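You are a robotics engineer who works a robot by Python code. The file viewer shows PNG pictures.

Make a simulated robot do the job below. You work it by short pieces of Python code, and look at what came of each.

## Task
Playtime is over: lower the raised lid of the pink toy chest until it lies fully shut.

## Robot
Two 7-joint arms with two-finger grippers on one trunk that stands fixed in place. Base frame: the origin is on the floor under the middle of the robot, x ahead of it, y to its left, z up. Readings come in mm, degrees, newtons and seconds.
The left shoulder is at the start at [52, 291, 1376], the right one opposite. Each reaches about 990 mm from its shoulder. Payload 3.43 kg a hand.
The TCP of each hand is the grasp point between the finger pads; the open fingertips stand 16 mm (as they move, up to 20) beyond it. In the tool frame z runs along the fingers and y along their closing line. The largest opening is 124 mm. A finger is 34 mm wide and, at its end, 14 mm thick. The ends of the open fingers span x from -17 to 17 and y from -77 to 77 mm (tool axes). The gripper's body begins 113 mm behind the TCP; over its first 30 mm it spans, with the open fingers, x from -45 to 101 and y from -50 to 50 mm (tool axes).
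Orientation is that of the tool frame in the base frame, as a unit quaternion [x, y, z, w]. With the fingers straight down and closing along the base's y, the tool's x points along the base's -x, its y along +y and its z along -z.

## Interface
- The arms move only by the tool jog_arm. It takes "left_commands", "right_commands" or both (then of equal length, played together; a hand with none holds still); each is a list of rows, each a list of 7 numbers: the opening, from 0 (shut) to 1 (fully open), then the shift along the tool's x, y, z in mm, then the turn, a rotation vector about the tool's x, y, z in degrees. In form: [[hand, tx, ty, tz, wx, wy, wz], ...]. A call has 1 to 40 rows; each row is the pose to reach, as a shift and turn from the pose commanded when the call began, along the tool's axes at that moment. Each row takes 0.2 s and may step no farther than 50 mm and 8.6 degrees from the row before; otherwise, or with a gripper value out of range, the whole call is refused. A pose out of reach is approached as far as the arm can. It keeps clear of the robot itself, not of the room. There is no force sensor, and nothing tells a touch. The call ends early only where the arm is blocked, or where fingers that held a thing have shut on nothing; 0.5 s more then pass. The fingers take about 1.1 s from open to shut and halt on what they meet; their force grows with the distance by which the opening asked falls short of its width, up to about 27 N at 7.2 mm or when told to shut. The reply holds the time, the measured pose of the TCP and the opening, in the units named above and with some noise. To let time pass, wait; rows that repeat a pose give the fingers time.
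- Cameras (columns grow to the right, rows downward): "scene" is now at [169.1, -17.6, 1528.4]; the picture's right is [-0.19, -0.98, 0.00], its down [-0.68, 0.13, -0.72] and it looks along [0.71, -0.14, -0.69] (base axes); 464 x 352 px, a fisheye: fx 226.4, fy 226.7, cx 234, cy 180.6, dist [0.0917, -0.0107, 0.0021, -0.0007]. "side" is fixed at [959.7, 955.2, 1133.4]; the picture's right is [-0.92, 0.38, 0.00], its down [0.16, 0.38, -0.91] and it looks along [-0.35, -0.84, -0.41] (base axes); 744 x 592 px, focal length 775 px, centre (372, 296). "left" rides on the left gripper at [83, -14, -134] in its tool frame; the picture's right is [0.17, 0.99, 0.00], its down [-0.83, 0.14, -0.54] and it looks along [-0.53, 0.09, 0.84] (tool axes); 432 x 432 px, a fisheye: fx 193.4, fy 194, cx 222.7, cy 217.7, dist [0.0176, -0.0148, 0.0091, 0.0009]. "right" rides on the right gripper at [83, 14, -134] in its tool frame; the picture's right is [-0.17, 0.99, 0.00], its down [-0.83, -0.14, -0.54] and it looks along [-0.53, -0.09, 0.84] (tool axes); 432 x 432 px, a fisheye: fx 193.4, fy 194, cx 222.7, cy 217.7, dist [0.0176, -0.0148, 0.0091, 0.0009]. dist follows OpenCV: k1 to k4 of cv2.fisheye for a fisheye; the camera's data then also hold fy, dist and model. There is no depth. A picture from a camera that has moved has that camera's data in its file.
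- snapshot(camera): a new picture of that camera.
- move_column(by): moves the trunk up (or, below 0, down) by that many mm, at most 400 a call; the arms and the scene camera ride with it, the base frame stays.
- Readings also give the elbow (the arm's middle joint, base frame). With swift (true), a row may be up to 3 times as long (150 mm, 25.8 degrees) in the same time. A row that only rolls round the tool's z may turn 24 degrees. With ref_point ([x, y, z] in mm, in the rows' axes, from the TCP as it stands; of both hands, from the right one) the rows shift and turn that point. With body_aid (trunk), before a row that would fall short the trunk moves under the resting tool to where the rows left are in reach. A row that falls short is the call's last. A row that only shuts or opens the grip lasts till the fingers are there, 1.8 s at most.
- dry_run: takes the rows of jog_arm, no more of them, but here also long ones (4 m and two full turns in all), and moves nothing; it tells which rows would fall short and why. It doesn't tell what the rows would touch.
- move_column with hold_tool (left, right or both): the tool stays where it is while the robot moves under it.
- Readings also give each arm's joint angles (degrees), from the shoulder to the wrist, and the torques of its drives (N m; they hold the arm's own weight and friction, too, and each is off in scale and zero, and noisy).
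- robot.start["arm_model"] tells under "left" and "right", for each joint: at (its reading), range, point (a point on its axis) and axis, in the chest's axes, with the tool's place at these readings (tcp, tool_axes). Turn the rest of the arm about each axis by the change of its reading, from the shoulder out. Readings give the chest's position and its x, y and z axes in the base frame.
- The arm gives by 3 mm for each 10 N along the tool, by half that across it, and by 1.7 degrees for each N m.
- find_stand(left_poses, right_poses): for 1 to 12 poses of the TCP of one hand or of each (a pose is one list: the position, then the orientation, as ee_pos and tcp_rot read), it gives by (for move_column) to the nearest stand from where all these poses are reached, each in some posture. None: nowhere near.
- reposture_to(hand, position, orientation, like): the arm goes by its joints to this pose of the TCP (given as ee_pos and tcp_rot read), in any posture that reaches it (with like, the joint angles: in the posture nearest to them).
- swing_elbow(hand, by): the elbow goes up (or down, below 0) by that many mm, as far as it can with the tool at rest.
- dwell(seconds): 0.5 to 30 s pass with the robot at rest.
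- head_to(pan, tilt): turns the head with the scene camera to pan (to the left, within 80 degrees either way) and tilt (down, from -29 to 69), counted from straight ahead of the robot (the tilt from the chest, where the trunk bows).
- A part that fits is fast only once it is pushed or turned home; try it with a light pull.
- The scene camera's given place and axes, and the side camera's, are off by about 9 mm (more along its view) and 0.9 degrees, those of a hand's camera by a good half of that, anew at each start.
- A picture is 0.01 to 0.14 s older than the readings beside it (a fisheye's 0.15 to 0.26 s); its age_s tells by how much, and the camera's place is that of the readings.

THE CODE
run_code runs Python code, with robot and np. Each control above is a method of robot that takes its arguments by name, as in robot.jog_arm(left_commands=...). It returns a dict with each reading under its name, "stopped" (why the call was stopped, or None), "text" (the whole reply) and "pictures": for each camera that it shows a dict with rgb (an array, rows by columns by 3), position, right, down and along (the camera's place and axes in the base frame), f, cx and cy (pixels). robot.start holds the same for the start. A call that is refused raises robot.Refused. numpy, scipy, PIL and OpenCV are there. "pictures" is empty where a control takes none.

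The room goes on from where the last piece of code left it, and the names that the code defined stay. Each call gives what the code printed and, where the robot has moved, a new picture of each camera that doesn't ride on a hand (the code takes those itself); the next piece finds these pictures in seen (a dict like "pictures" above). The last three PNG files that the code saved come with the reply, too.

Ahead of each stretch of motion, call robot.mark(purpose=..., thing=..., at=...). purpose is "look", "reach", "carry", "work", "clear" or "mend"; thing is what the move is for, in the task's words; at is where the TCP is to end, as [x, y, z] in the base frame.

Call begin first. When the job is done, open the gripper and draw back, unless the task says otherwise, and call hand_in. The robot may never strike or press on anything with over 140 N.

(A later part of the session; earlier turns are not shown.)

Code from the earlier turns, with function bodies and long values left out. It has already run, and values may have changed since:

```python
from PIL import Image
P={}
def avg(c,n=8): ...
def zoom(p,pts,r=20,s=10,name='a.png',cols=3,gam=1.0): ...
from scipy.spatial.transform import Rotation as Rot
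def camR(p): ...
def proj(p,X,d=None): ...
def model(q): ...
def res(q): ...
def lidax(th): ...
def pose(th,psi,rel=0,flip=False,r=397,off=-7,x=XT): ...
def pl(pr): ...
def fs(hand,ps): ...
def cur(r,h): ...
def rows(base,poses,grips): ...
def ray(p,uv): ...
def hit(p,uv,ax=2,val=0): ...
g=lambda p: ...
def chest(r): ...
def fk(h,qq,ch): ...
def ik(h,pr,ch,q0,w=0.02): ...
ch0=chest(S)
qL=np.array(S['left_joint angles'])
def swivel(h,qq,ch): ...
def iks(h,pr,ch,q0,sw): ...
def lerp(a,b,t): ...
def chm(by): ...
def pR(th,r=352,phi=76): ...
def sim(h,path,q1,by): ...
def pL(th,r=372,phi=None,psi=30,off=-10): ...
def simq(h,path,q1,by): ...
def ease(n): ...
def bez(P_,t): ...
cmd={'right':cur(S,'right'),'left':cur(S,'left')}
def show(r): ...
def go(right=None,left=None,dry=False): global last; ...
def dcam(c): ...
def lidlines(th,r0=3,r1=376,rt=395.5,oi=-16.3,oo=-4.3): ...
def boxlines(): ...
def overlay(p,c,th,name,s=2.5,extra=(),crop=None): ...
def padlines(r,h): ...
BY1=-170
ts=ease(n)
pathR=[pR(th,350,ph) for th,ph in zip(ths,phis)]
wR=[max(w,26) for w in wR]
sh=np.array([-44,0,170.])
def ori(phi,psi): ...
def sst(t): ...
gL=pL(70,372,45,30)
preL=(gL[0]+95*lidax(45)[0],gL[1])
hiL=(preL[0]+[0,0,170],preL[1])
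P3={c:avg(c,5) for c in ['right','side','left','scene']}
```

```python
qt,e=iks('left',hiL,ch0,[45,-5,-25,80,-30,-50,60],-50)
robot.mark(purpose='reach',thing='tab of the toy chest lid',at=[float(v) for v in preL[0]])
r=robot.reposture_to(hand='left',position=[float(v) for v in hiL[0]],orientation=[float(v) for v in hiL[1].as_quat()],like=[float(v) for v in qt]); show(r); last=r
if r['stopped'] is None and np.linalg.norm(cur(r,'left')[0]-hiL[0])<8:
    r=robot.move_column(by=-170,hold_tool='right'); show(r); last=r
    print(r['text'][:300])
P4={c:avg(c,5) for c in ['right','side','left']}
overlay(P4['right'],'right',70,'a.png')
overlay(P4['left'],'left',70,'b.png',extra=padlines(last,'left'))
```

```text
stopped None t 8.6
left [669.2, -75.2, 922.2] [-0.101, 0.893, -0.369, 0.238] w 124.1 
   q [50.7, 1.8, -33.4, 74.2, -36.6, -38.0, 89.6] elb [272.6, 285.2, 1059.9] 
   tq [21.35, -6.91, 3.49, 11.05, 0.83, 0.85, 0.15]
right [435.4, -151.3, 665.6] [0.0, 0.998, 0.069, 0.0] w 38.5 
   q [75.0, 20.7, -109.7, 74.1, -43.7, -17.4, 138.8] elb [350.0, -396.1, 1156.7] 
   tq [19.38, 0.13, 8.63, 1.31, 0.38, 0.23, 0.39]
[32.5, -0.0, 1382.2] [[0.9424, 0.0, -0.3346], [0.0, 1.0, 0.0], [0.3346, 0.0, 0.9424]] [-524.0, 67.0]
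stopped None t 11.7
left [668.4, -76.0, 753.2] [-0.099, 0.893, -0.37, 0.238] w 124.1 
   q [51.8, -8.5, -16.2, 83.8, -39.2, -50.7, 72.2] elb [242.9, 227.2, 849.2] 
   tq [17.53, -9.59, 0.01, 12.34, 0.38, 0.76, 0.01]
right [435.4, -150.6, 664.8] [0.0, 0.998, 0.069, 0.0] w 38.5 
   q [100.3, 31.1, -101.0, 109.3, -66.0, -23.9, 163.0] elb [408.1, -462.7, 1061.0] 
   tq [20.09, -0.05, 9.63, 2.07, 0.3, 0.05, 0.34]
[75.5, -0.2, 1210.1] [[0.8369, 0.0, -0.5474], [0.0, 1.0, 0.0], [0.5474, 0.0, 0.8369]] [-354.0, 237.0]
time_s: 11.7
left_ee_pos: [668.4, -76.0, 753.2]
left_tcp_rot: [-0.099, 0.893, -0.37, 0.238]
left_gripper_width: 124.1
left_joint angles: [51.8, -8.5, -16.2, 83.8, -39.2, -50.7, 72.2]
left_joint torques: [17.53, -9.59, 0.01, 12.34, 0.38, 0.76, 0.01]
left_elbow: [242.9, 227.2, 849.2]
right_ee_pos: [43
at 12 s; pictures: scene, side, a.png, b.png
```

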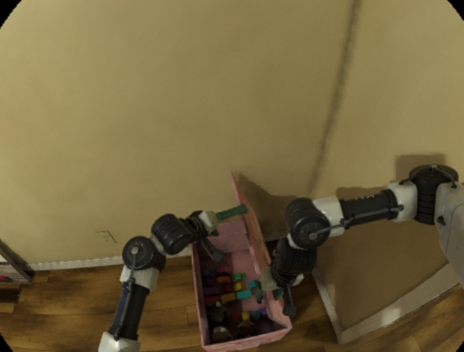

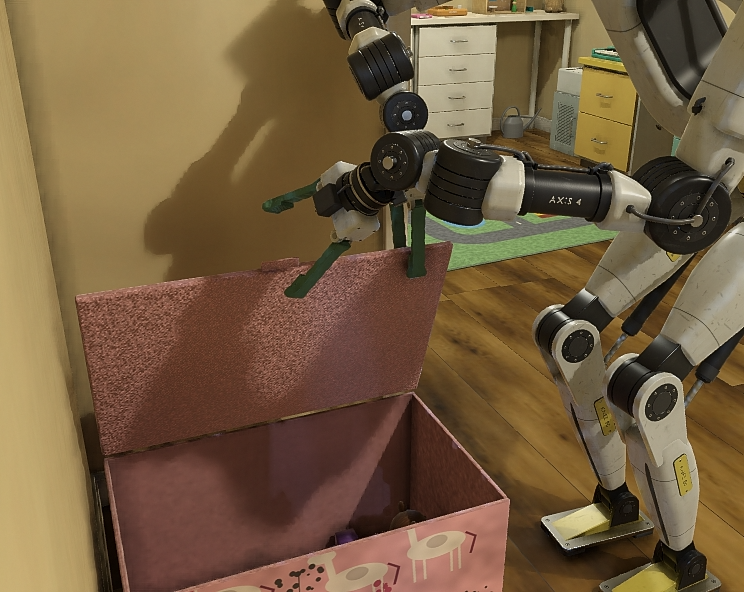

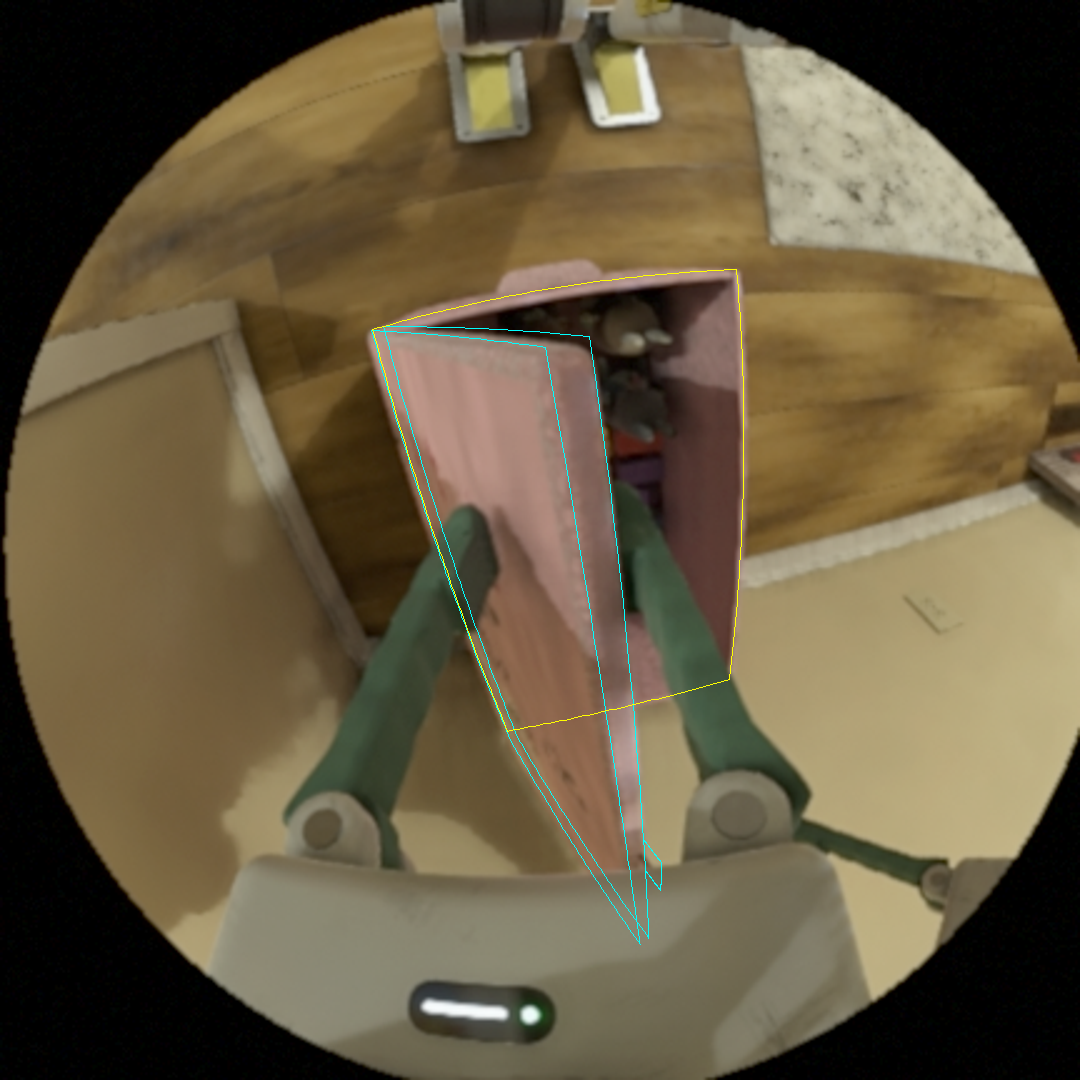

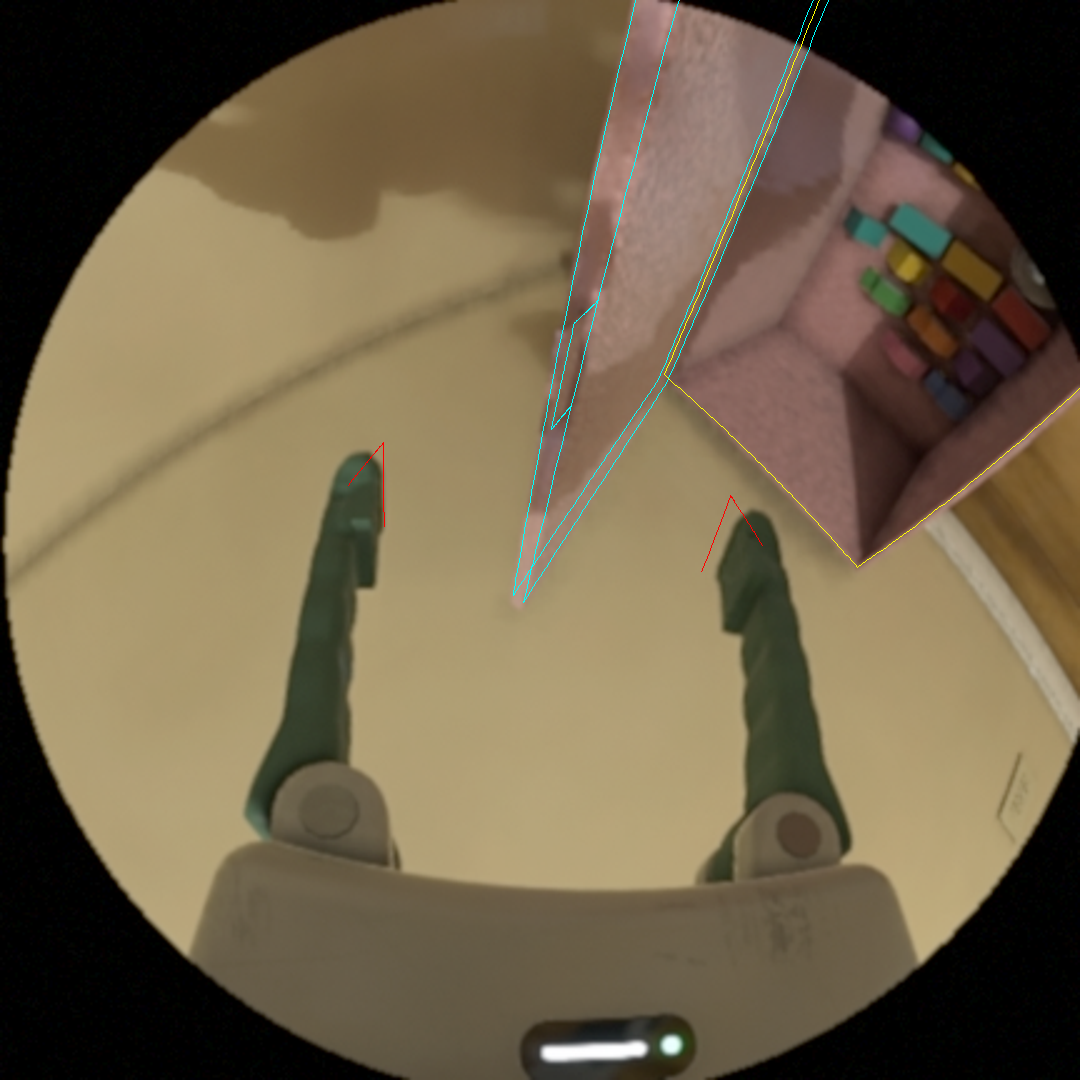

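```python
def chm(by): return np.array([np.interp(-by,[0,170,500,530],[32.6,75.5,168,176]),0,1381.9+by*1.01]),Rot.from_euler('y',19.6-0.08*by,degrees=True).as_matrix()
cmd['left']=(preL[0]+[0,-0.5,0.5],preL[1])
zoom(P4['left'],[(228,146)],name='a.png',cols=1,r=40,s=12,gam=0.7)
zoom(P4['side'],[(282,268)],name='b.png',cols=1,r=30,s=14,gam=0.7)
zoom(P4['right'],[(256,340)],name='c.png',cols=1,r=20,s=16,gam=0.7)
qLn=np.array(last['left_joint angles']); qRn=np.array(last['right_joint angles'])
gL=pL(70,368,47)
pathL=[lerp(cmd['left'],gL,t) for t in ease(6)]
q2=sim('left',pathL[1::2],qLn,-170)
ext=pathL+[pL(70-30*t,368,47-9*t) for t in np.linspace(0,1,7)[1:]]
print(robot.dry_run(left_commands=rows(cmd['left'],ext,0.5))['text'])
q2=sim('left',ext[6::2]+ext[-1:],q2,-170)
q2=sim('left',ext[-1:]*3,q2,[-300,-400,-480])
q2=sim('left',[pL(t,400) for t in [30,15,0]]+[pL(0,470)],q2,-480)
```

```text
-170 [668. -96. 732.] [ 52.  -9. -20.  80. -32. -48.  69.] 0.0 elb [244. 221. 851.] j5 [500. 117. 870.] wr [546.  53. 883.]
   -170 [ 668. -124.  703.] [ 53. -10. -25.  73. -25. -44.  65.] 0.0 elb [250. 210. 856.] j5 [497.  86. 849.] wr [546.  23. 856.]
   -170 [ 668. -144.  681.] [ 55. -12. -28.  67. -21. -40.  63.] 0.0 elb [255. 199. 862.] j5 [495.  63. 835.] wr [546.   1. 837.]
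every row is in reach
   -170 [ 668. -114.  668.] [ 53.  -9. -25.  68. -25. -38.  63.] 0.0 elb [249. 217. 854.] j5 [495.  96. 820.] wr [546.  34. 820.]
   -170 [668. -60. 635.] [ 52.  -4. -20.  66. -31. -30.  64.] 0.0 elb [242. 251. 845.] j5 [496. 159. 786.] wr [546.  97. 778.]
   -170 [668. -12. 592.] [ 52.  -1. -17.  57. -35. -19.  62.] 0.0 elb [247. 277. 846.] j5 [498. 213. 747.] wr [546. 152. 727.]
   -170 [668.   9. 568.] [ 54.   1. -16.  50. -37. -13.  60.] 0.0 elb [257. 286. 850.] j5 [499. 236. 726.] wr [546. 176. 699.]
   -300 [668.   9. 568.] [ 55.   3. -13.  86. -47. -34.  79.] 0.0 elb [234. 303. 695.] j5 [505. 246. 697.] wr [546. 176. 698.]
   -400 [668.   9. 568.] [ 65.   4. -11. 104. -62. -44. 100.] 0.0 elb [271. 309. 595.] j5 [526. 254. 689.] wr [546. 176. 698.]
   -480 [668.   9. 568.] [ 79.   6. -13. 115. -78. -47. 126.] 0.0 elb [339. 325. 533.] j5 [548. 257. 701.] wr [546. 176. 698.]
   -480 [668.  72. 530.] [ 69.  10.  -2. 112. -73. -32. 113.] 0.0 elb [279. 355. 514.] j5 [526. 334. 637.] wr [546. 256. 636.]
   -480 [668. 110. 433.] [ 62.   9.   5.  90. -66.  -7.  91.] 0.0 elb [231. 355. 504.] j5 [506. 384. 496.] wr [546. 315. 488.]
   -480 [668. 121. 329.] [ 72.  13.  -7.  47. -65.  28.  71.] 0.0 elb [296. 375. 524.] j5 [521. 401. 364.] wr [546. 333. 329.]
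   -480 [668. 191. 329.] [ 76.  20. -12.  40. -68.  36.  69.] 0.0 elb [317. 417. 545.] j5 [528. 467. 374.] wr [546. 403. 329.]
at 12 s; pictures: scene, side, a.png, b.png, c.png
```

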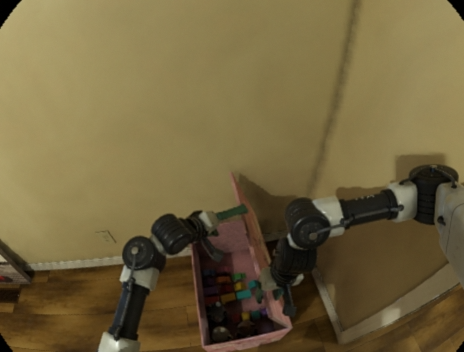

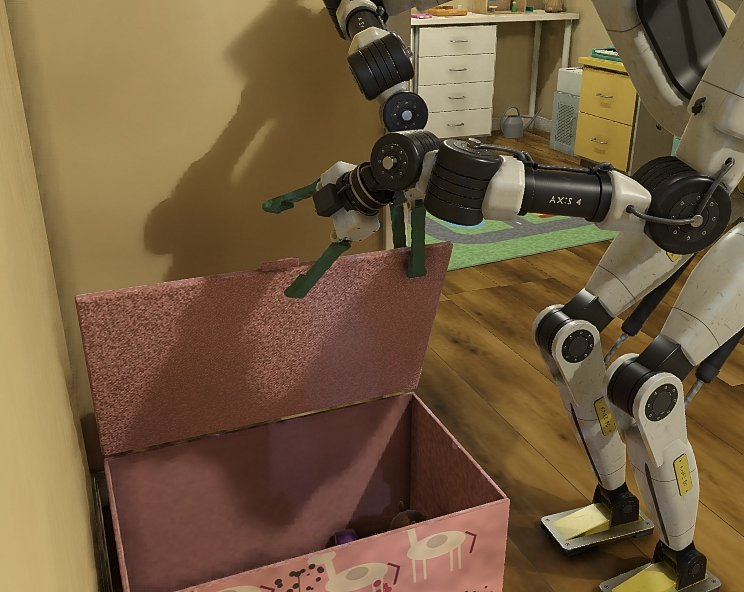

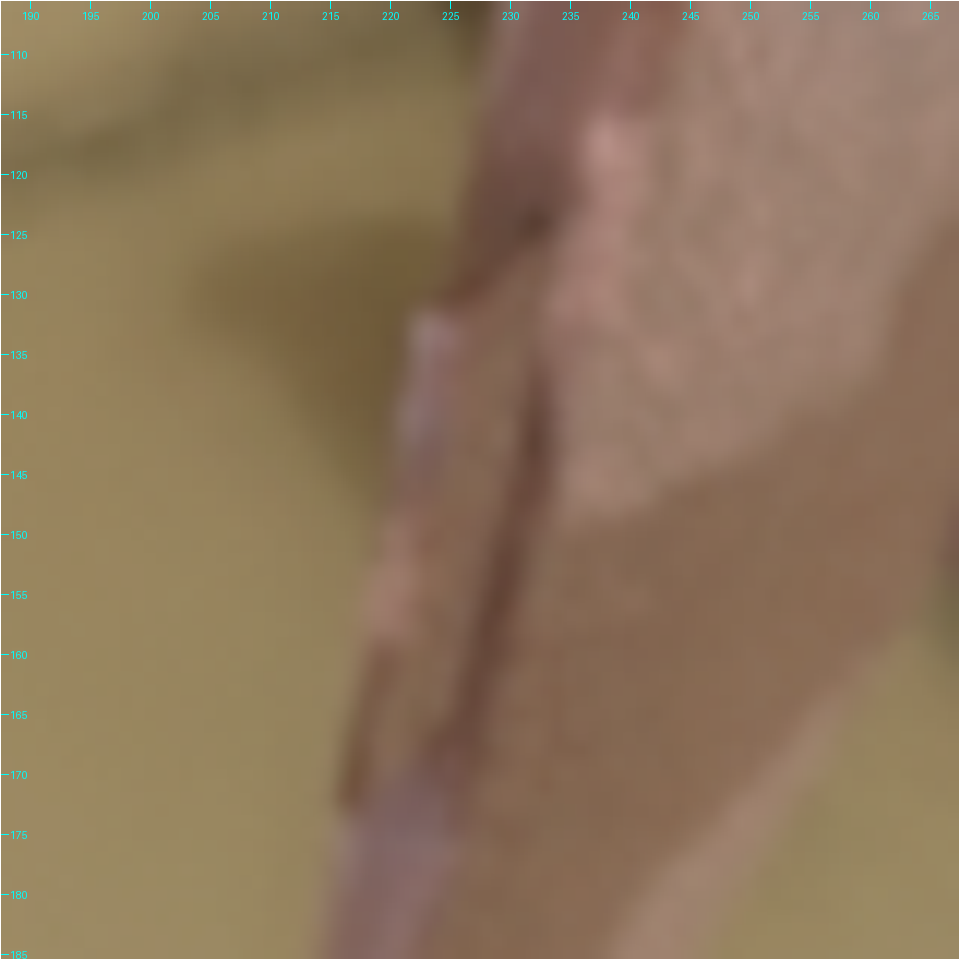

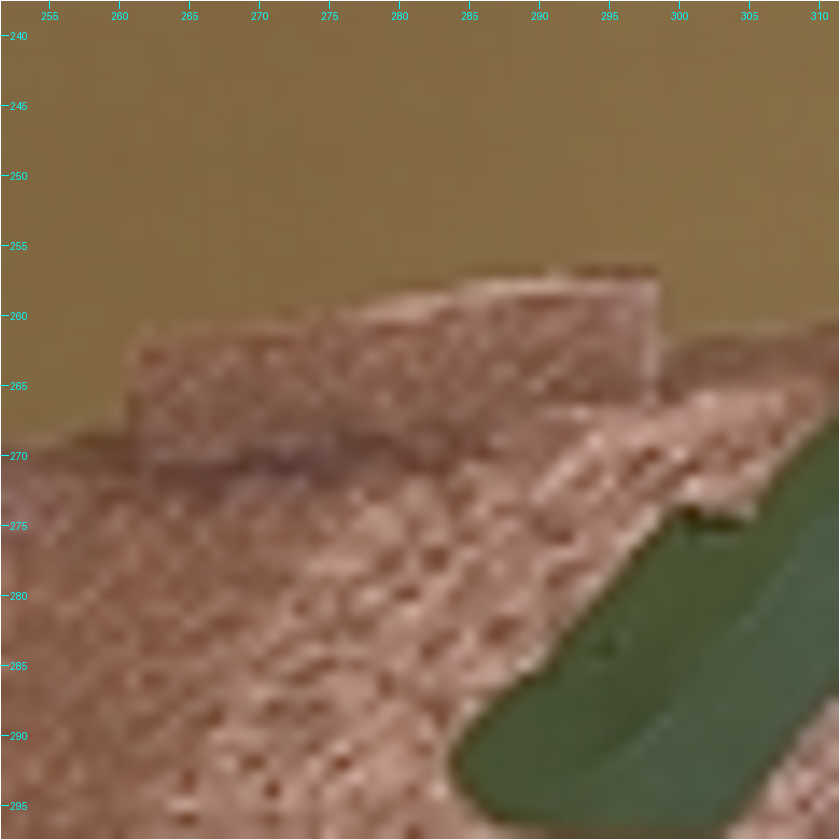

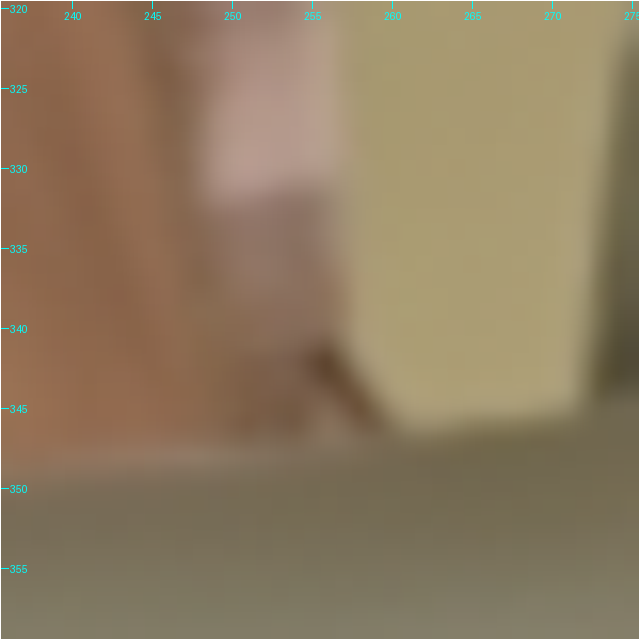

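```python
robot.mark(purpose='reach',thing='tab of the toy chest lid',at=[float(v) for v in gL[0]])
gL=pL(70,368,47,off=-11.5)
pathL=[lerp(cmd['left'],gL,t) for t in ease(6)]+[gL]
r=go(left=(pathL,[w/124 for w in [108,92,78,68,60,50,34]]))
P5={c:avg(c,5) for c in ['left','side']}
overlay(P5['left'],'left',70,'a.png')
Image.fromarray(g(P5['left'])).crop((140,150,300,310)).resize((960,960),Image.BICUBIC).save('b.png')
for x,y,z,phi,psi in [(640,-270,830,90,0),(640,-250,830,90,10),(600,-250,810,90,0),(560,-250,810,85,0),(520,-240,810,85,0)]:
    pk=(np.array([x,y,z],float),ori(phi,psi))
    path=[(bez([cmd['right'][0],cmd['right'][0]+[0,10,140],pk[0]],t),lerp(cmd['right'],pk,t)[1]) for t in [.2,.4,.6,.8,1]]
    o=simq('right',path+[(pk[0]-[0,0,d],pk[1]) for d in [100,200,310]],qRn,[-170]*5+[-270,-370,-480])
    qw,_=iks('right',(pk[0]-[0,0,310],pk[1]),chm(-480),o[-1][0],0)
    print((x,y,z,phi,psi),'maxerr',round(max(a[1] for a in o),1),'j5',[round(a[0][4]) for a in o],'j7',[round(a[0][6]) for a in o],'ey',[round(a[2][3][1]) for a in o],'worst',fk('right',qw,chm(-480))[2][3].round())
```

```text
dry: every row is in reach
left err [ 0.3  2.2 -0.4] [-0.16 -0.    0.11]
stopped None t 13.9
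left [668.8, -140.1, 680.5] [-0.096, 0.898, -0.355, 0.241] w 34.1 
   q [54.1, -11.6, -26.7, 67.3, -20.9, -40.3, 62.0] elb [252.7, 202.6, 861.3] 
   tq [18.03, -12.74, 0.16, 11.18, 0.02, 0.71, 0.06]
right [435.5, -151.1, 664.3] [0.0, 0.998, 0.069, 0.0] w 38.5 
   q [100.2, 31.0, -101.0, 109.2, -66.0, -23.9, 162.9] elb [408.1, -462.7, 1061.0] 
   tq [19.27, -0.58, 9.56, 2.69, 0.13, 0.25, 0.47]
[75.6, -0.1, 1210.2] [[0.8368, 0.0, -0.5474], [0.0, 1.0, -0.0001], [0.5474, 0.0, 0.8368]] [-354.0, 237.0]
(640, -270, 830, 90, 0) maxerr 0.0 j5 [-73, -79, -82, -83, -83, -83, -83, -83] j7 [170, 171, 166, 156, 140, 145, 150, 154] ey [-458, -462, -469, -472, -458, -475, -490, -503] worst [ 495. -503.  879.]
(640, -250, 830, 90, 10) maxerr 5.2 j5 [-75, -83, -83, -83, -81, -83, -83, -83] j7 [171, 171, 170, 161, 148, 152, 157, 162] ey [-460, -467, -470, -478, -477, -490, -500, -509] worst [ 491. -509.  863.]
(600, -250, 810, 90, 0) maxerr 1.1 j5 [-73, -83, -83, -83, -83, -83, -83, -83] j7 [171, 171, 168, 160, 148, 153, 157, 162] ey [-458, -461, -466, -471, -468, -481, -493, -503] worst [ 495. -503.  861.]
(560, -250, 810, 85, 0) maxerr 9.2 j5 [-78, -83, -83, -83, -83, -83, -83, -83] j7 [171, 171, 171, 168, 159, 163, 168, 171] ey [-454, -457, -457, -458, -463, -472, -480, -490] worst [ 504. -490.  880.]
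(520, -240, 810, 85, 0) maxerr 28.0 j5 [-79, -83, -83, -83, -83, -83, -83, -83] j7 [171, 171, 171, 171, 167, 171, 171, 171] ey [-455, -459, -461, -461, -468, -475, -488, -503] worst [ 495. -504.  869.]
at 14 s; pictures: scene, side, a.png, b.png
```

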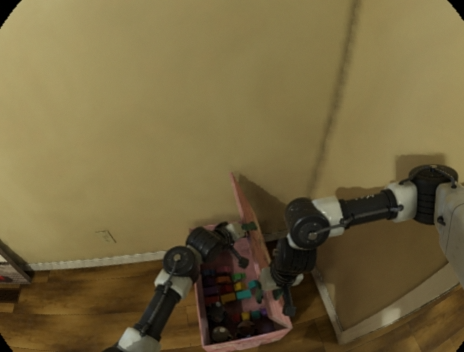

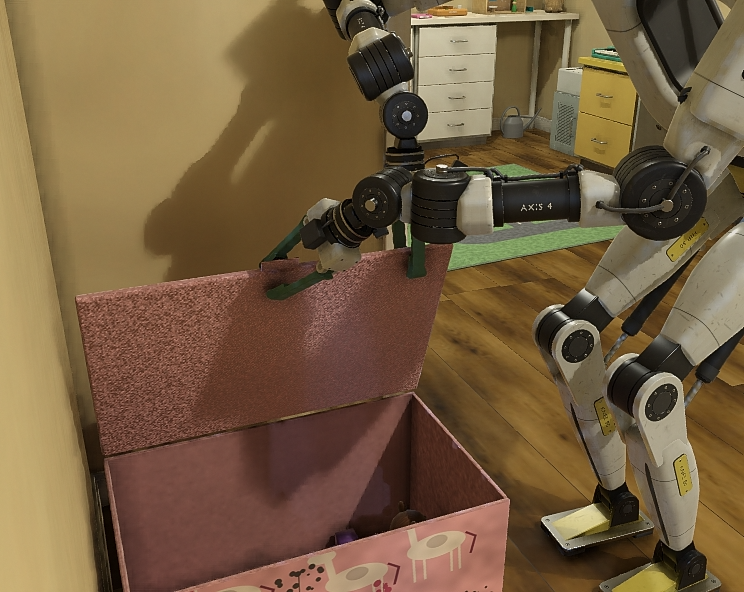

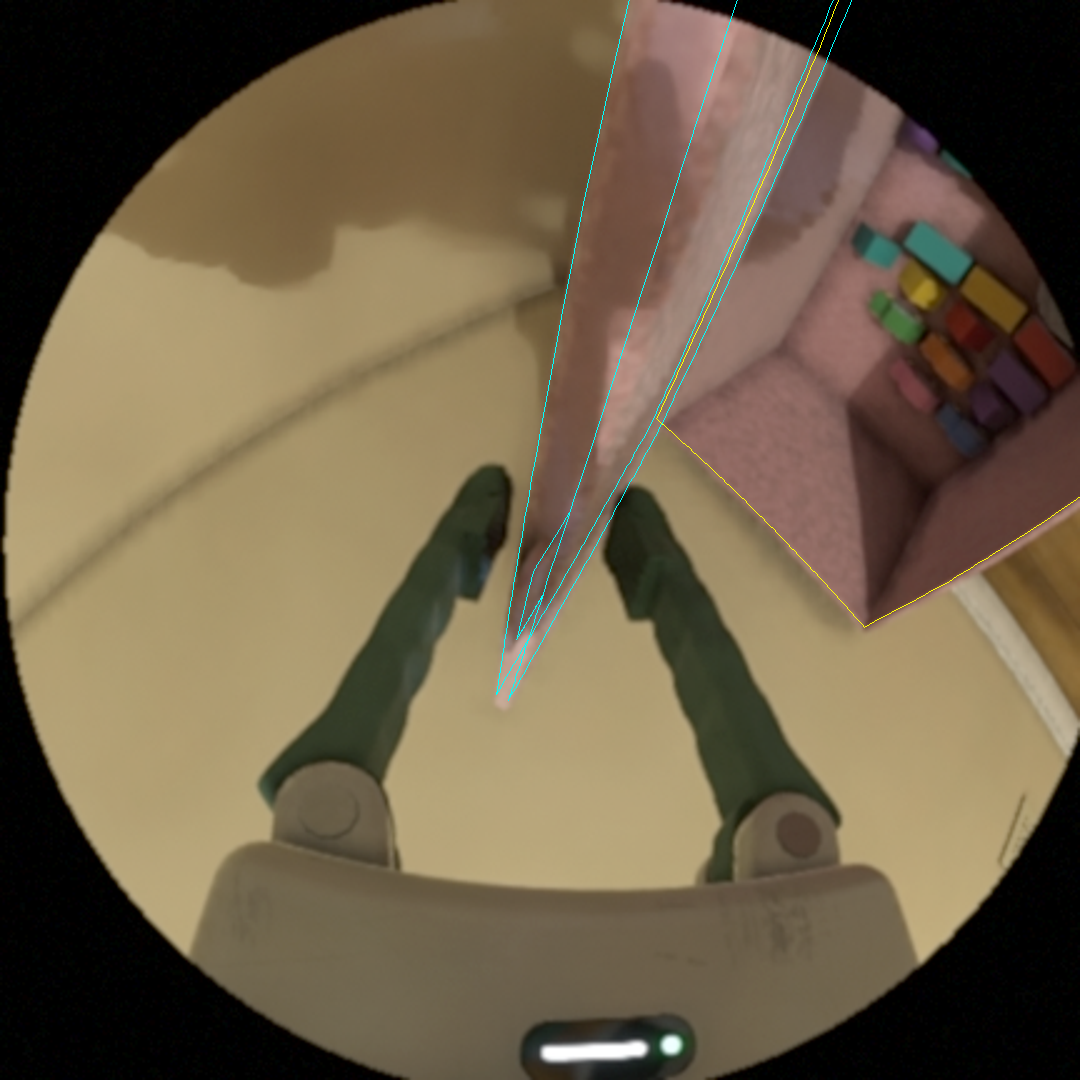

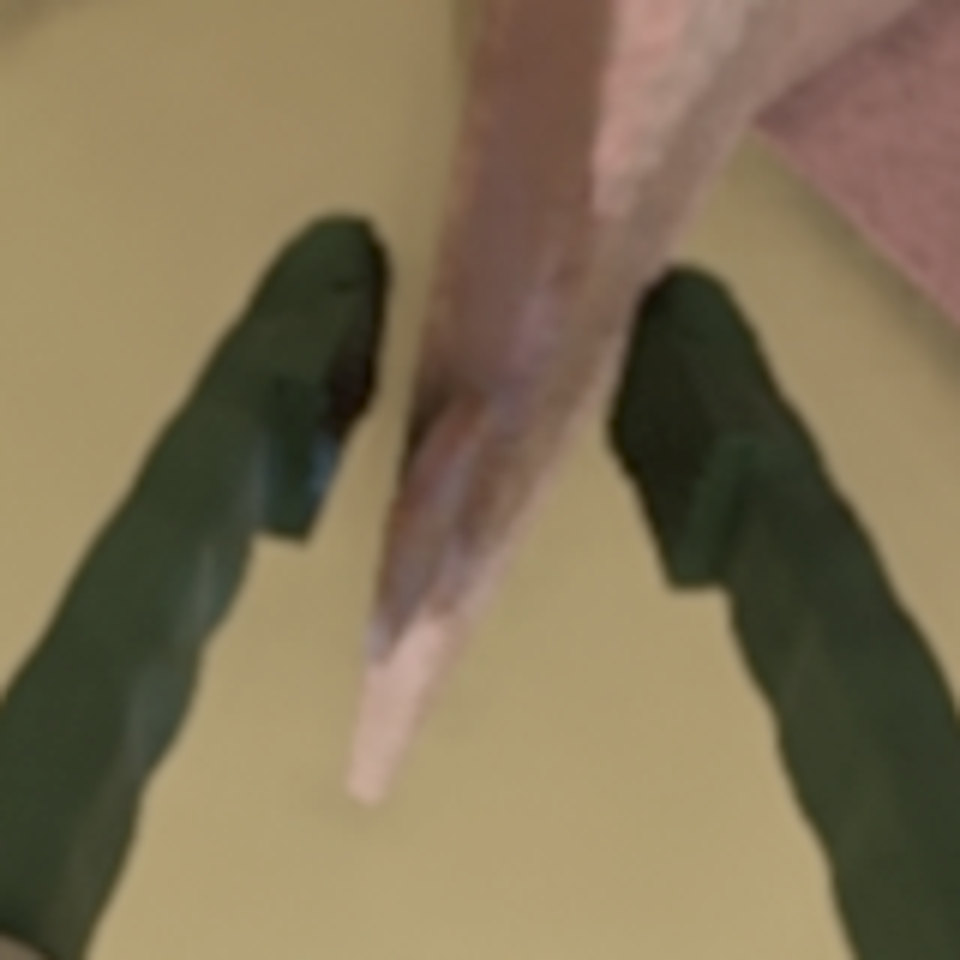

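```python
for x,y,z,phi,psi in [(620,-160,890,105,0),(580,-130,900,112,0),(540,-130,900,112,0),(620,-140,900,110,0)]:
    pk=(np.array([x,y,z],float),ori(phi,psi))
    path=[(bez([cmd['right'][0],cmd['right'][0]+[0,20,190],pk[0]],t),lerp(cmd['right'],pk,t)[1]) for t in [.2,.4,.6,.8,1]]
    o=simq('right',path+[(pk[0]-[0,0,d],pk[1]) for d in [100,200,300]],qRn,[-170]*5+[-270,-370,-470])
    qw,_=iks('right',(pk[0]-[0,0,300],pk[1]),chm(-470),o[-1][0],0)
    print((x,y,z,phi,psi),'maxerr',round(max(a[1] for a in o),1),'j5',[round(a[0][4]) for a in o],'j7',[round(a[0][6]) for a in o],'ey',[round(a[2][3][1]) for a in o],'worst',fk('right',qw,chm(-470))[2][3].round(),o[-1][0].round())
    print(robot.dry_run(right_commands=rows(cmd['right'],path,0.5))['text'])
for by in [-430,-450,-470]:
    sim('left',[pL(0,402),pL(0,402,-5),pL(0,460)],[72,13,-7,47,-65,28,71],by)
```

```text
(620, -160, 890, 105, 0) maxerr 0.0 j5 [-72, -83, -83, -83, -83, -83, -83, -83] j7 [170, 171, 168, 160, 148, 153, 158, 162] ey [-469, -474, -477, -473, -455, -469, -482, -492] worst [ 500. -492.  870.] [143.  36. -81. 108. -83.   3. 162.]
every row is in reach
(580, -130, 900, 112, 0) maxerr 0.0 j5 [-70, -75, -76, -76, -75, -77, -79, -81] j7 [169, 171, 169, 164, 156, 160, 164, 168] ey [-475, -486, -492, -492, -483, -493, -500, -506] worst [ 487. -506.  842.] [137.  38. -73. 117. -81.   2. 168.]
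every row is in reach
(540, -130, 900, 112, 0) maxerr 9.7 j5 [-70, -82, -83, -83, -82, -83, -83, -83] j7 [170, 171, 170, 167, 161, 165, 170, 171] ey [-476, -484, -491, -494, -493, -501, -508, -517] worst [ 477. -517.  825.] [133.  40. -69. 124. -83.   1. 171.]
every row is in reach
(620, -140, 900, 110, 0) maxerr 0.0 j5 [-71, -73, -74, -75, -74, -76, -78, -80] j7 [170, 171, 168, 161, 150, 154, 158, 162] ey [-473, -482, -487, -482, -463, -476, -487, -496] worst [ 497. -494.  851.] [141.  37. -78. 109. -80.   4. 162.]
every row is in reach
   -430 [668. 123. 329.] [ 81.  15. -41.  25. -44.  57.  81.] 0.0 elb [353. 367. 606.] j5 [533. 378. 396.] wr [546. 335. 329.]
   -430 [668. 123. 329.] [ 83.  12. -52.  17. -29.  71.  96.] 0.0 elb [365. 343. 608.] j5 [526. 360. 384.] wr [546. 334. 311.]
   -430 [668. 181. 329.] [ 82.  20. -49.  25. -36.  65.  91.] 0.0 elb [351. 397. 613.] j5 [528. 422. 401.] wr [546. 393. 329.]
   -450 [668. 123. 329.] [ 78.  15. -24.  31. -59.  44.  70.] 0.0 elb [338. 376. 576.] j5 [533. 395. 381.] wr [546. 335. 329.]
   -450 [668. 123. 329.] [ 82.  14. -39.  24. -49.  60.  79.] 0.0 elb [358. 367. 585.] j5 [538. 382. 375.] wr [546. 334. 311.]
   -450 [668. 181. 329.] [ 81.  21. -35.  30. -54.  54.  76.] 0.0 elb [345. 409. 590.] j5 [536. 441. 392.] wr [546. 393. 329.]
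   -470 [668. 123. 329.] [ 74.  14. -11.  41. -64.  31.  69.] 0.0 elb [310. 376. 541.] j5 [525. 402. 368.] wr [546. 335. 329.]
   -470 [668. 123. 329.] [ 79.  15. -22.  32. -62.  46.  70.] 0.0 elb [339. 377. 554.] j5 [535. 397. 360.] wr [546. 334. 311.]
   -470 [668. 181. 329.] [ 77.  20. -18.  37. -64.  41.  70.] 0.0 elb [324. 414. 558.] j5 [531. 454. 379.] wr [546. 393. 329.]
at 14 s; pictures: scene, side
```

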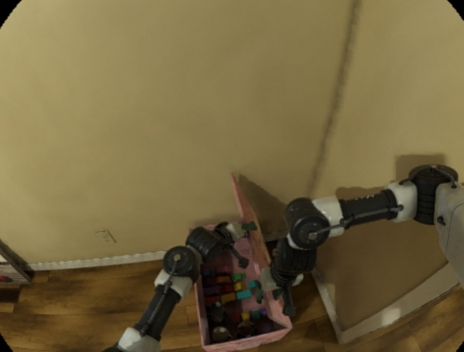

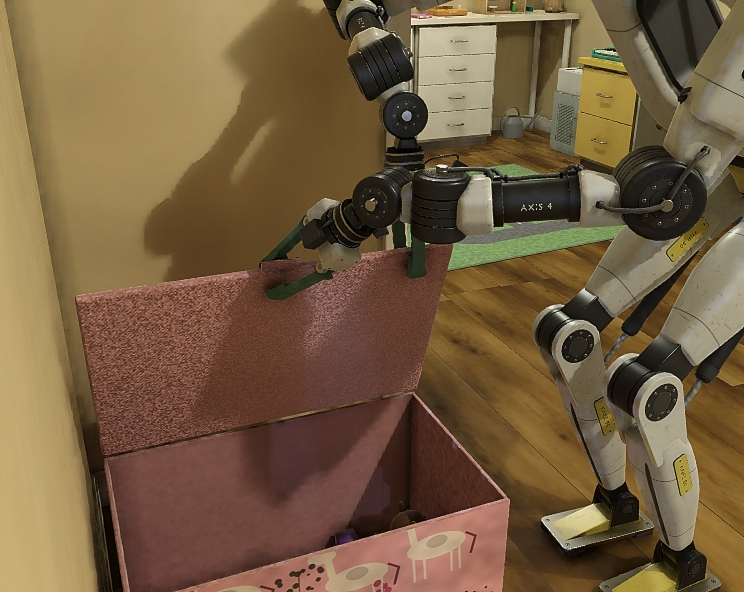

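```python
pk=(np.array([620,-150,900.]),ori(110,0)); R0=cmd['right']
ts=np.r_[0.004,0.004+0.996*ease(12)]
path=[(bez([R0[0],R0[0]+[0,15,190],pk[0]],t),lerp(R0,pk,t)[1]) for t in ts]
robot.mark(purpose='clear',thing='lid of the pink toy chest',at=[float(v) for v in pk[0]])
r=go(right=(path,[56/124]+[68/124]*12))
if r is not None and r['stopped'] is None:
    ts=ease(13)
    pathL=[pL(70-32*t,368,47-11*t,off=-11.5+3*t) for t in ts]
    robot.mark(purpose='work',thing='lid of the pink toy chest',at=[float(v) for v in pathL[-1][0]])
    r=go(left=(pathL,[(34-12*t)/124 for t in ts]))
P6={c:avg(c,5) for c in ['left','side','right']}
overlay(P6['left'],'left',38,'a.png')
overlay(P6['right'],'right',38,'b.png')
```

```text
dry: every row is in reach
right err [-0.9 -2.   1.9] [-0.3   0.09  0.13]
stopped None t 17.0
left [668.8, -140.1, 680.4] [-0.095, 0.898, -0.355, 0.24] w 34.2 
   q [54.1, -11.6, -26.7, 67.4, -20.9, -40.5, 62.0] elb [253.4, 198.6, 859.1] 
   tq [17.79, -11.66, -0.14, 12.41, -0.06, 1.11, 0.06]
right [619.1, -152.0, 901.9] [-0.001, 0.985, 0.171, -0.001] w 68.3 
   q [124.6, 32.5, -90.6, 90.9, -73.2, 11.5, 150.1] elb [437.2, -469.0, 1209.6] 
   tq [23.22, -0.57, 12.18, -0.89, 0.85, 0.24, 0.48]
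[75.7, -0.2, 1209.6] [[0.8366, 0.0, -0.5479], [0.0, 1.0, 0.0], [0.5479, 0.0, 0.8366]] [-354.0, 237.0]
dry: every row is in reach
left err [-0.2  1.2 -0.9] [-0.11  0.01  0.16]
stopped None t 19.9
left [668.3, 17.4, 558.0] [-0.119, 0.86, -0.439, 0.231] w 22.0 
   q [55.1, 0.2, -13.0, 44.4, -39.1, -8.8, 57.4] elb [266.8, 287.0, 855.2] 
   tq [18.67, -5.87, 0.7, 10.76, -0.91, 1.15, 0.07]
right [619.5, -151.9, 901.8] [-0.001, 0.985, 0.171, 0.0] w 68.3 
   q [124.6, 32.5, -90.6, 91.0, -73.1, 11.3, 150.3] elb [437.2, -469.0, 1209.6] 
   tq [23.55, -1.84, 11.37, -0.93, 0.78, 0.35, 0.42]
[76.0, -0.1, 1209.6] [[0.8364, -0.0001, -0.5481], [0.0, 1.0, -0.0001], [0.5481, 0.0001, 0.8364]] [-354.0, 237.0]
at 20 s; pictures: scene, side, a.png, b.png
```

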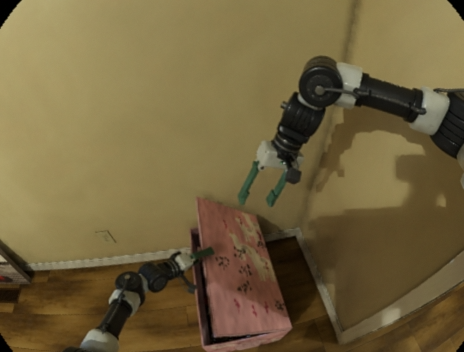

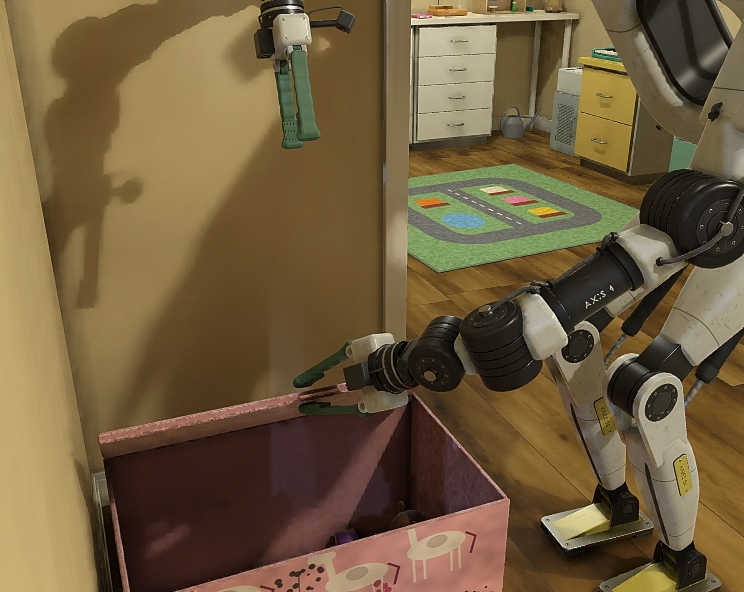

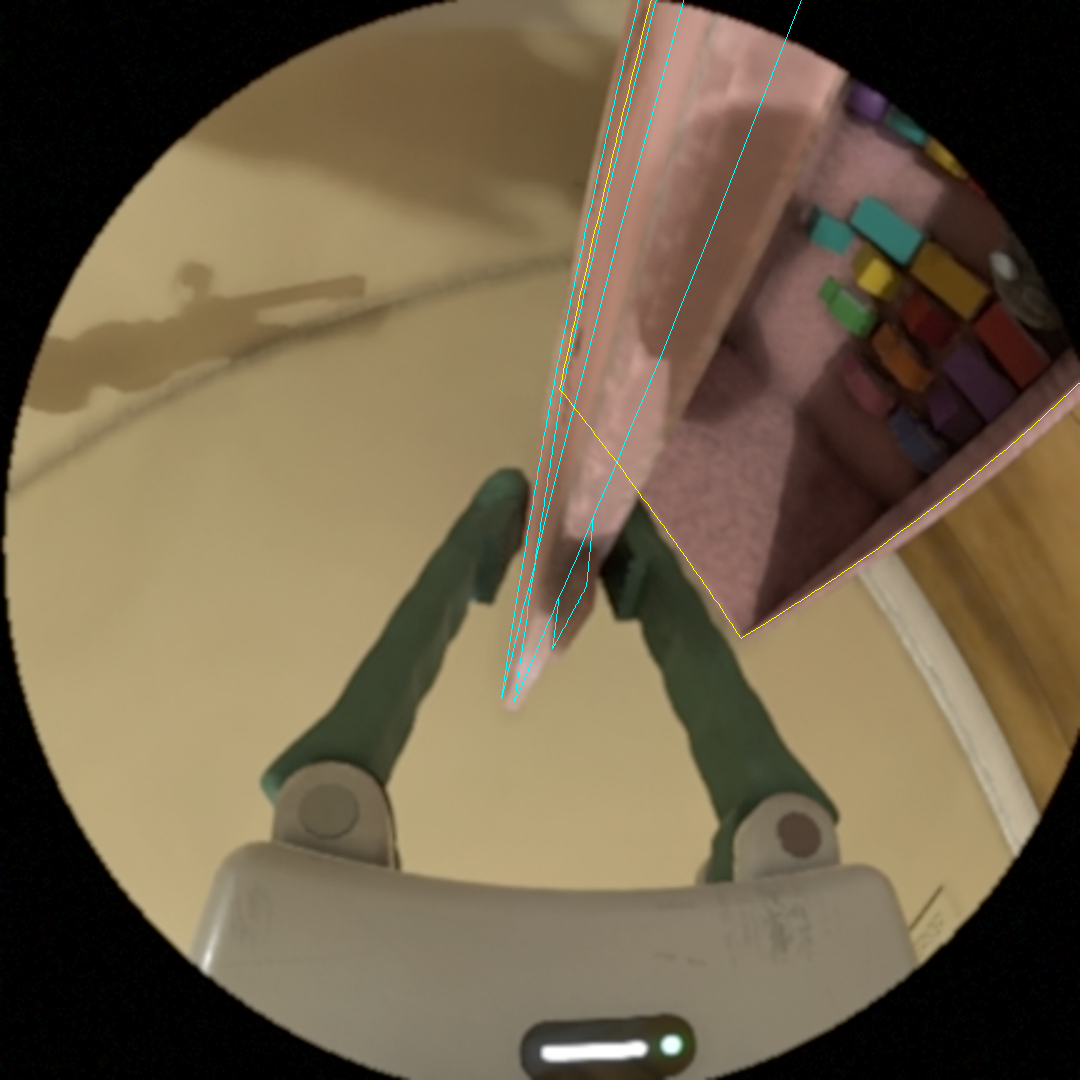

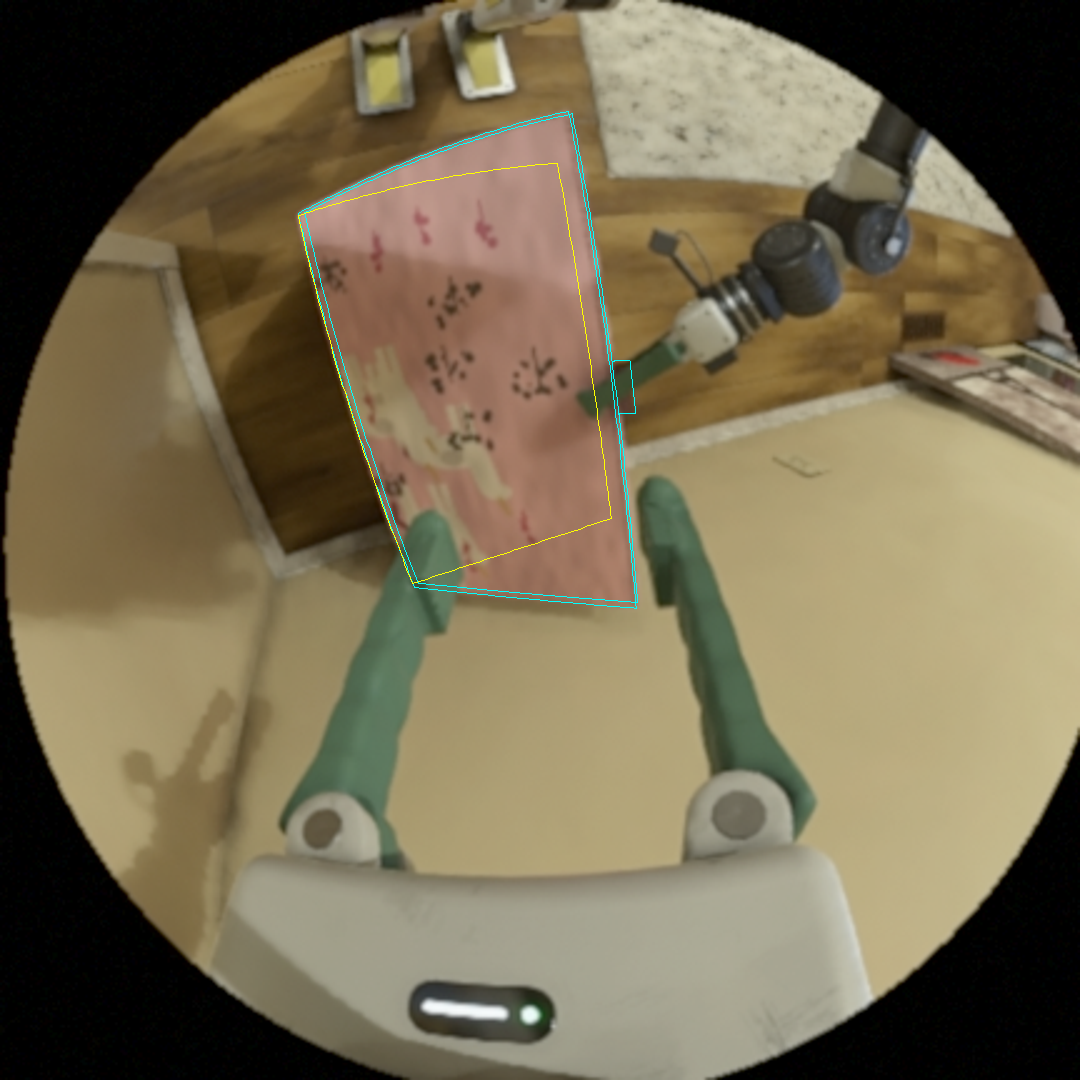

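```python
for uv in [(691,382),(665,401)]: print([hit(P['side'],uv,1,y).round() for y in (150,180)])
for uv in [(605,326),(577,343)]: print([hit(P['side'],uv,1,y).round() for y in (-50,-80)])
print('ankle',hit(P['side'],(617,512),1,-70).round())
print(robot.find_stand(left_poses=[pl(pL(0,402)),pl(pL(0,470)),pl(cmd['left'])]))
qLn=np.array(last['left_joint angles']); qRn=np.array(last['right_joint angles'])
q2=sim('left',[cmd['left']]*4,qLn,[-250,-330,-400,-470])
q2=sim('left',[pL(t,390) for t in [30,20,10]]+[pL(0,402)],q2,-470)
sim('right',[(pk[0]-[0,0,d],pk[1]) for d in [100,200,300]],qRn,[-270,-370,-470])
```

```text
[array([ 69., 150., 499.]), array([103., 180., 523.])]
[array([118., 150., 475.]), array([149., 180., 500.])]
[array([ 85., -50., 512.]), array([ 59., -80., 493.])]
[array([143., -50., 489.]), array([119., -80., 470.])]
ankle [-33. -70.  38.]
{'stopped': None, 'text': 'by: -300.0', 'by': -300.0, 'pictures': {}}
   -250 [668.  16. 559.] [ 53.   2. -11.  72. -44. -24.  69.] 0.0 elb [232. 296. 749.] j5 [499. 252. 693.] wr [546. 188. 684.]
   -330 [668.  16. 559.] [ 56.   2.  -9.  90. -52. -35.  82.] 0.0 elb [234. 300. 661.] j5 [507. 258. 679.] wr [546. 188. 684.]
   -400 [668.  16. 559.] [ 63.   3.  -8. 103. -62. -41.  97.] 0.0 elb [260. 304. 592.] j5 [522. 264. 674.] wr [546. 188. 684.]
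   -470 [668.  16. 559.] [ 74.   5.  -9. 113. -75. -45. 118.] 0.0 elb [312. 317. 532.] j5 [540. 268. 680.] wr [546. 188. 684.]
   -470 [668.  64. 525.] [ 67.   7.  -2. 110. -71. -33. 108.] 0.0 elb [270. 340. 520.] j5 [524. 325. 629.] wr [546. 247. 631.]
   -470 [668.  91. 463.] [ 62.   7.   4.  97. -67. -16.  94.] 0.0 elb [234. 342. 513.] j5 [509. 361. 538.] wr [546. 290. 536.]
   -470 [668. 107. 397.] [ 63.   8.   5.  76. -66.   1.  81.] 0.0 elb [240. 347. 515.] j5 [506. 384. 447.] wr [546. 316. 434.]
   -470 [668. 123. 329.] [ 74.  13. -10.  41. -65.  31.  68.] 0.0 elb [311. 375. 541.] j5 [525. 403. 367.] wr [546. 335. 329.]
   -270 [ 620. -150.  800.] [131.  35. -87.  97. -75.   9. 154.] 0.0 elb [ 453. -484. 1095.] j5 [ 609. -256. 1107.] wr [ 620. -234. 1030.]
   -370 [ 620. -150.  700.] [137.  37. -84. 103. -77.   7. 158.] 0.0 elb [ 472. -496.  983.] j5 [ 611. -257. 1006.] wr [ 620. -234.  930.]
   -470 [ 620. -150.  600.] [143.  38. -80. 109. -79.   5. 161.] 0.0 elb [ 491. -505.  871.] j5 [ 613. -259.  906.] wr [ 620. -234.  830.]
at 20 s; pictures: scene, side
```

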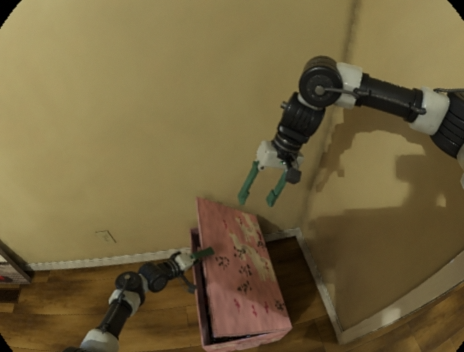

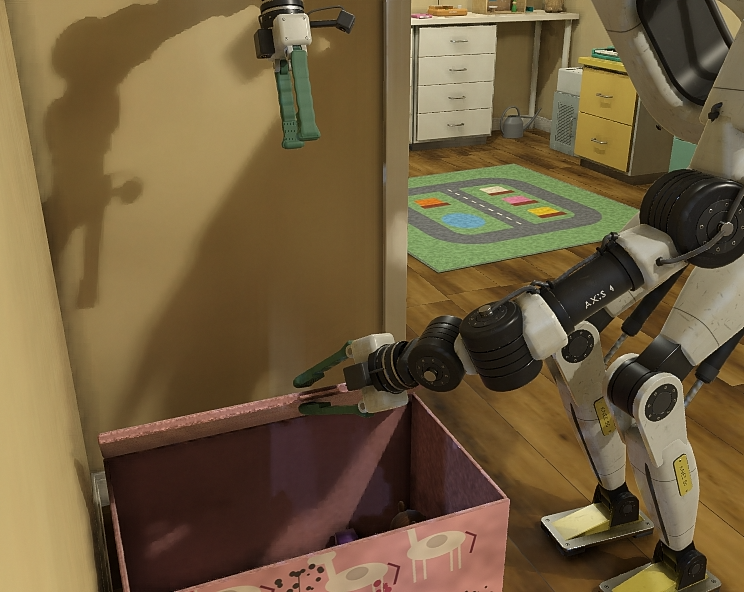

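```python
robot.mark(purpose='work',thing='lid of the pink toy chest',at=[float(v) for v in cmd['left'][0]])
r=robot.move_column(by=-300,hold_tool='left'); show(r); last=r
P7={c:avg(c,6) for c in ['left','side','right','scene']}
overlay(P7['left'],'left',37.3,'a.png')
overlay(P7['right'],'right',37.3,'b.png')
Image.fromarray(g(P7['scene'])).resize((1392,1056),Image.BICUBIC).save('c.png')
```

```text
stopped None t 24.8
left [668.6, 17.3, 557.7] [-0.119, 0.86, -0.439, 0.231] w 22.0 
   q [63.4, 3.7, -8.3, 113.3, -75.7, -45.2, 117.3] elb [310.6, 309.7, 531.0] 
   tq [15.37, -4.01, 1.45, 9.49, 1.69, 0.98, 0.06]
right [621.7, -151.6, 600.5] [0.0, 0.985, 0.173, -0.002] w 68.3 
   q [128.2, 37.5, -73.8, 108.3, -83.7, 3.6, 160.2] elb [493.4, -501.0, 847.6] 
   tq [21.69, -1.52, 11.54, -0.29, 1.03, 0.26, 0.3]
[158.2, 0.3, 906.8] [[0.6798, 0.0, -0.7334], [0.0, 1.0, 0.0], [0.7334, 0.0, 0.6798]] [-54.0, 537.0]
at 25 s; pictures: scene, side, a.png, b.png, c.png
```

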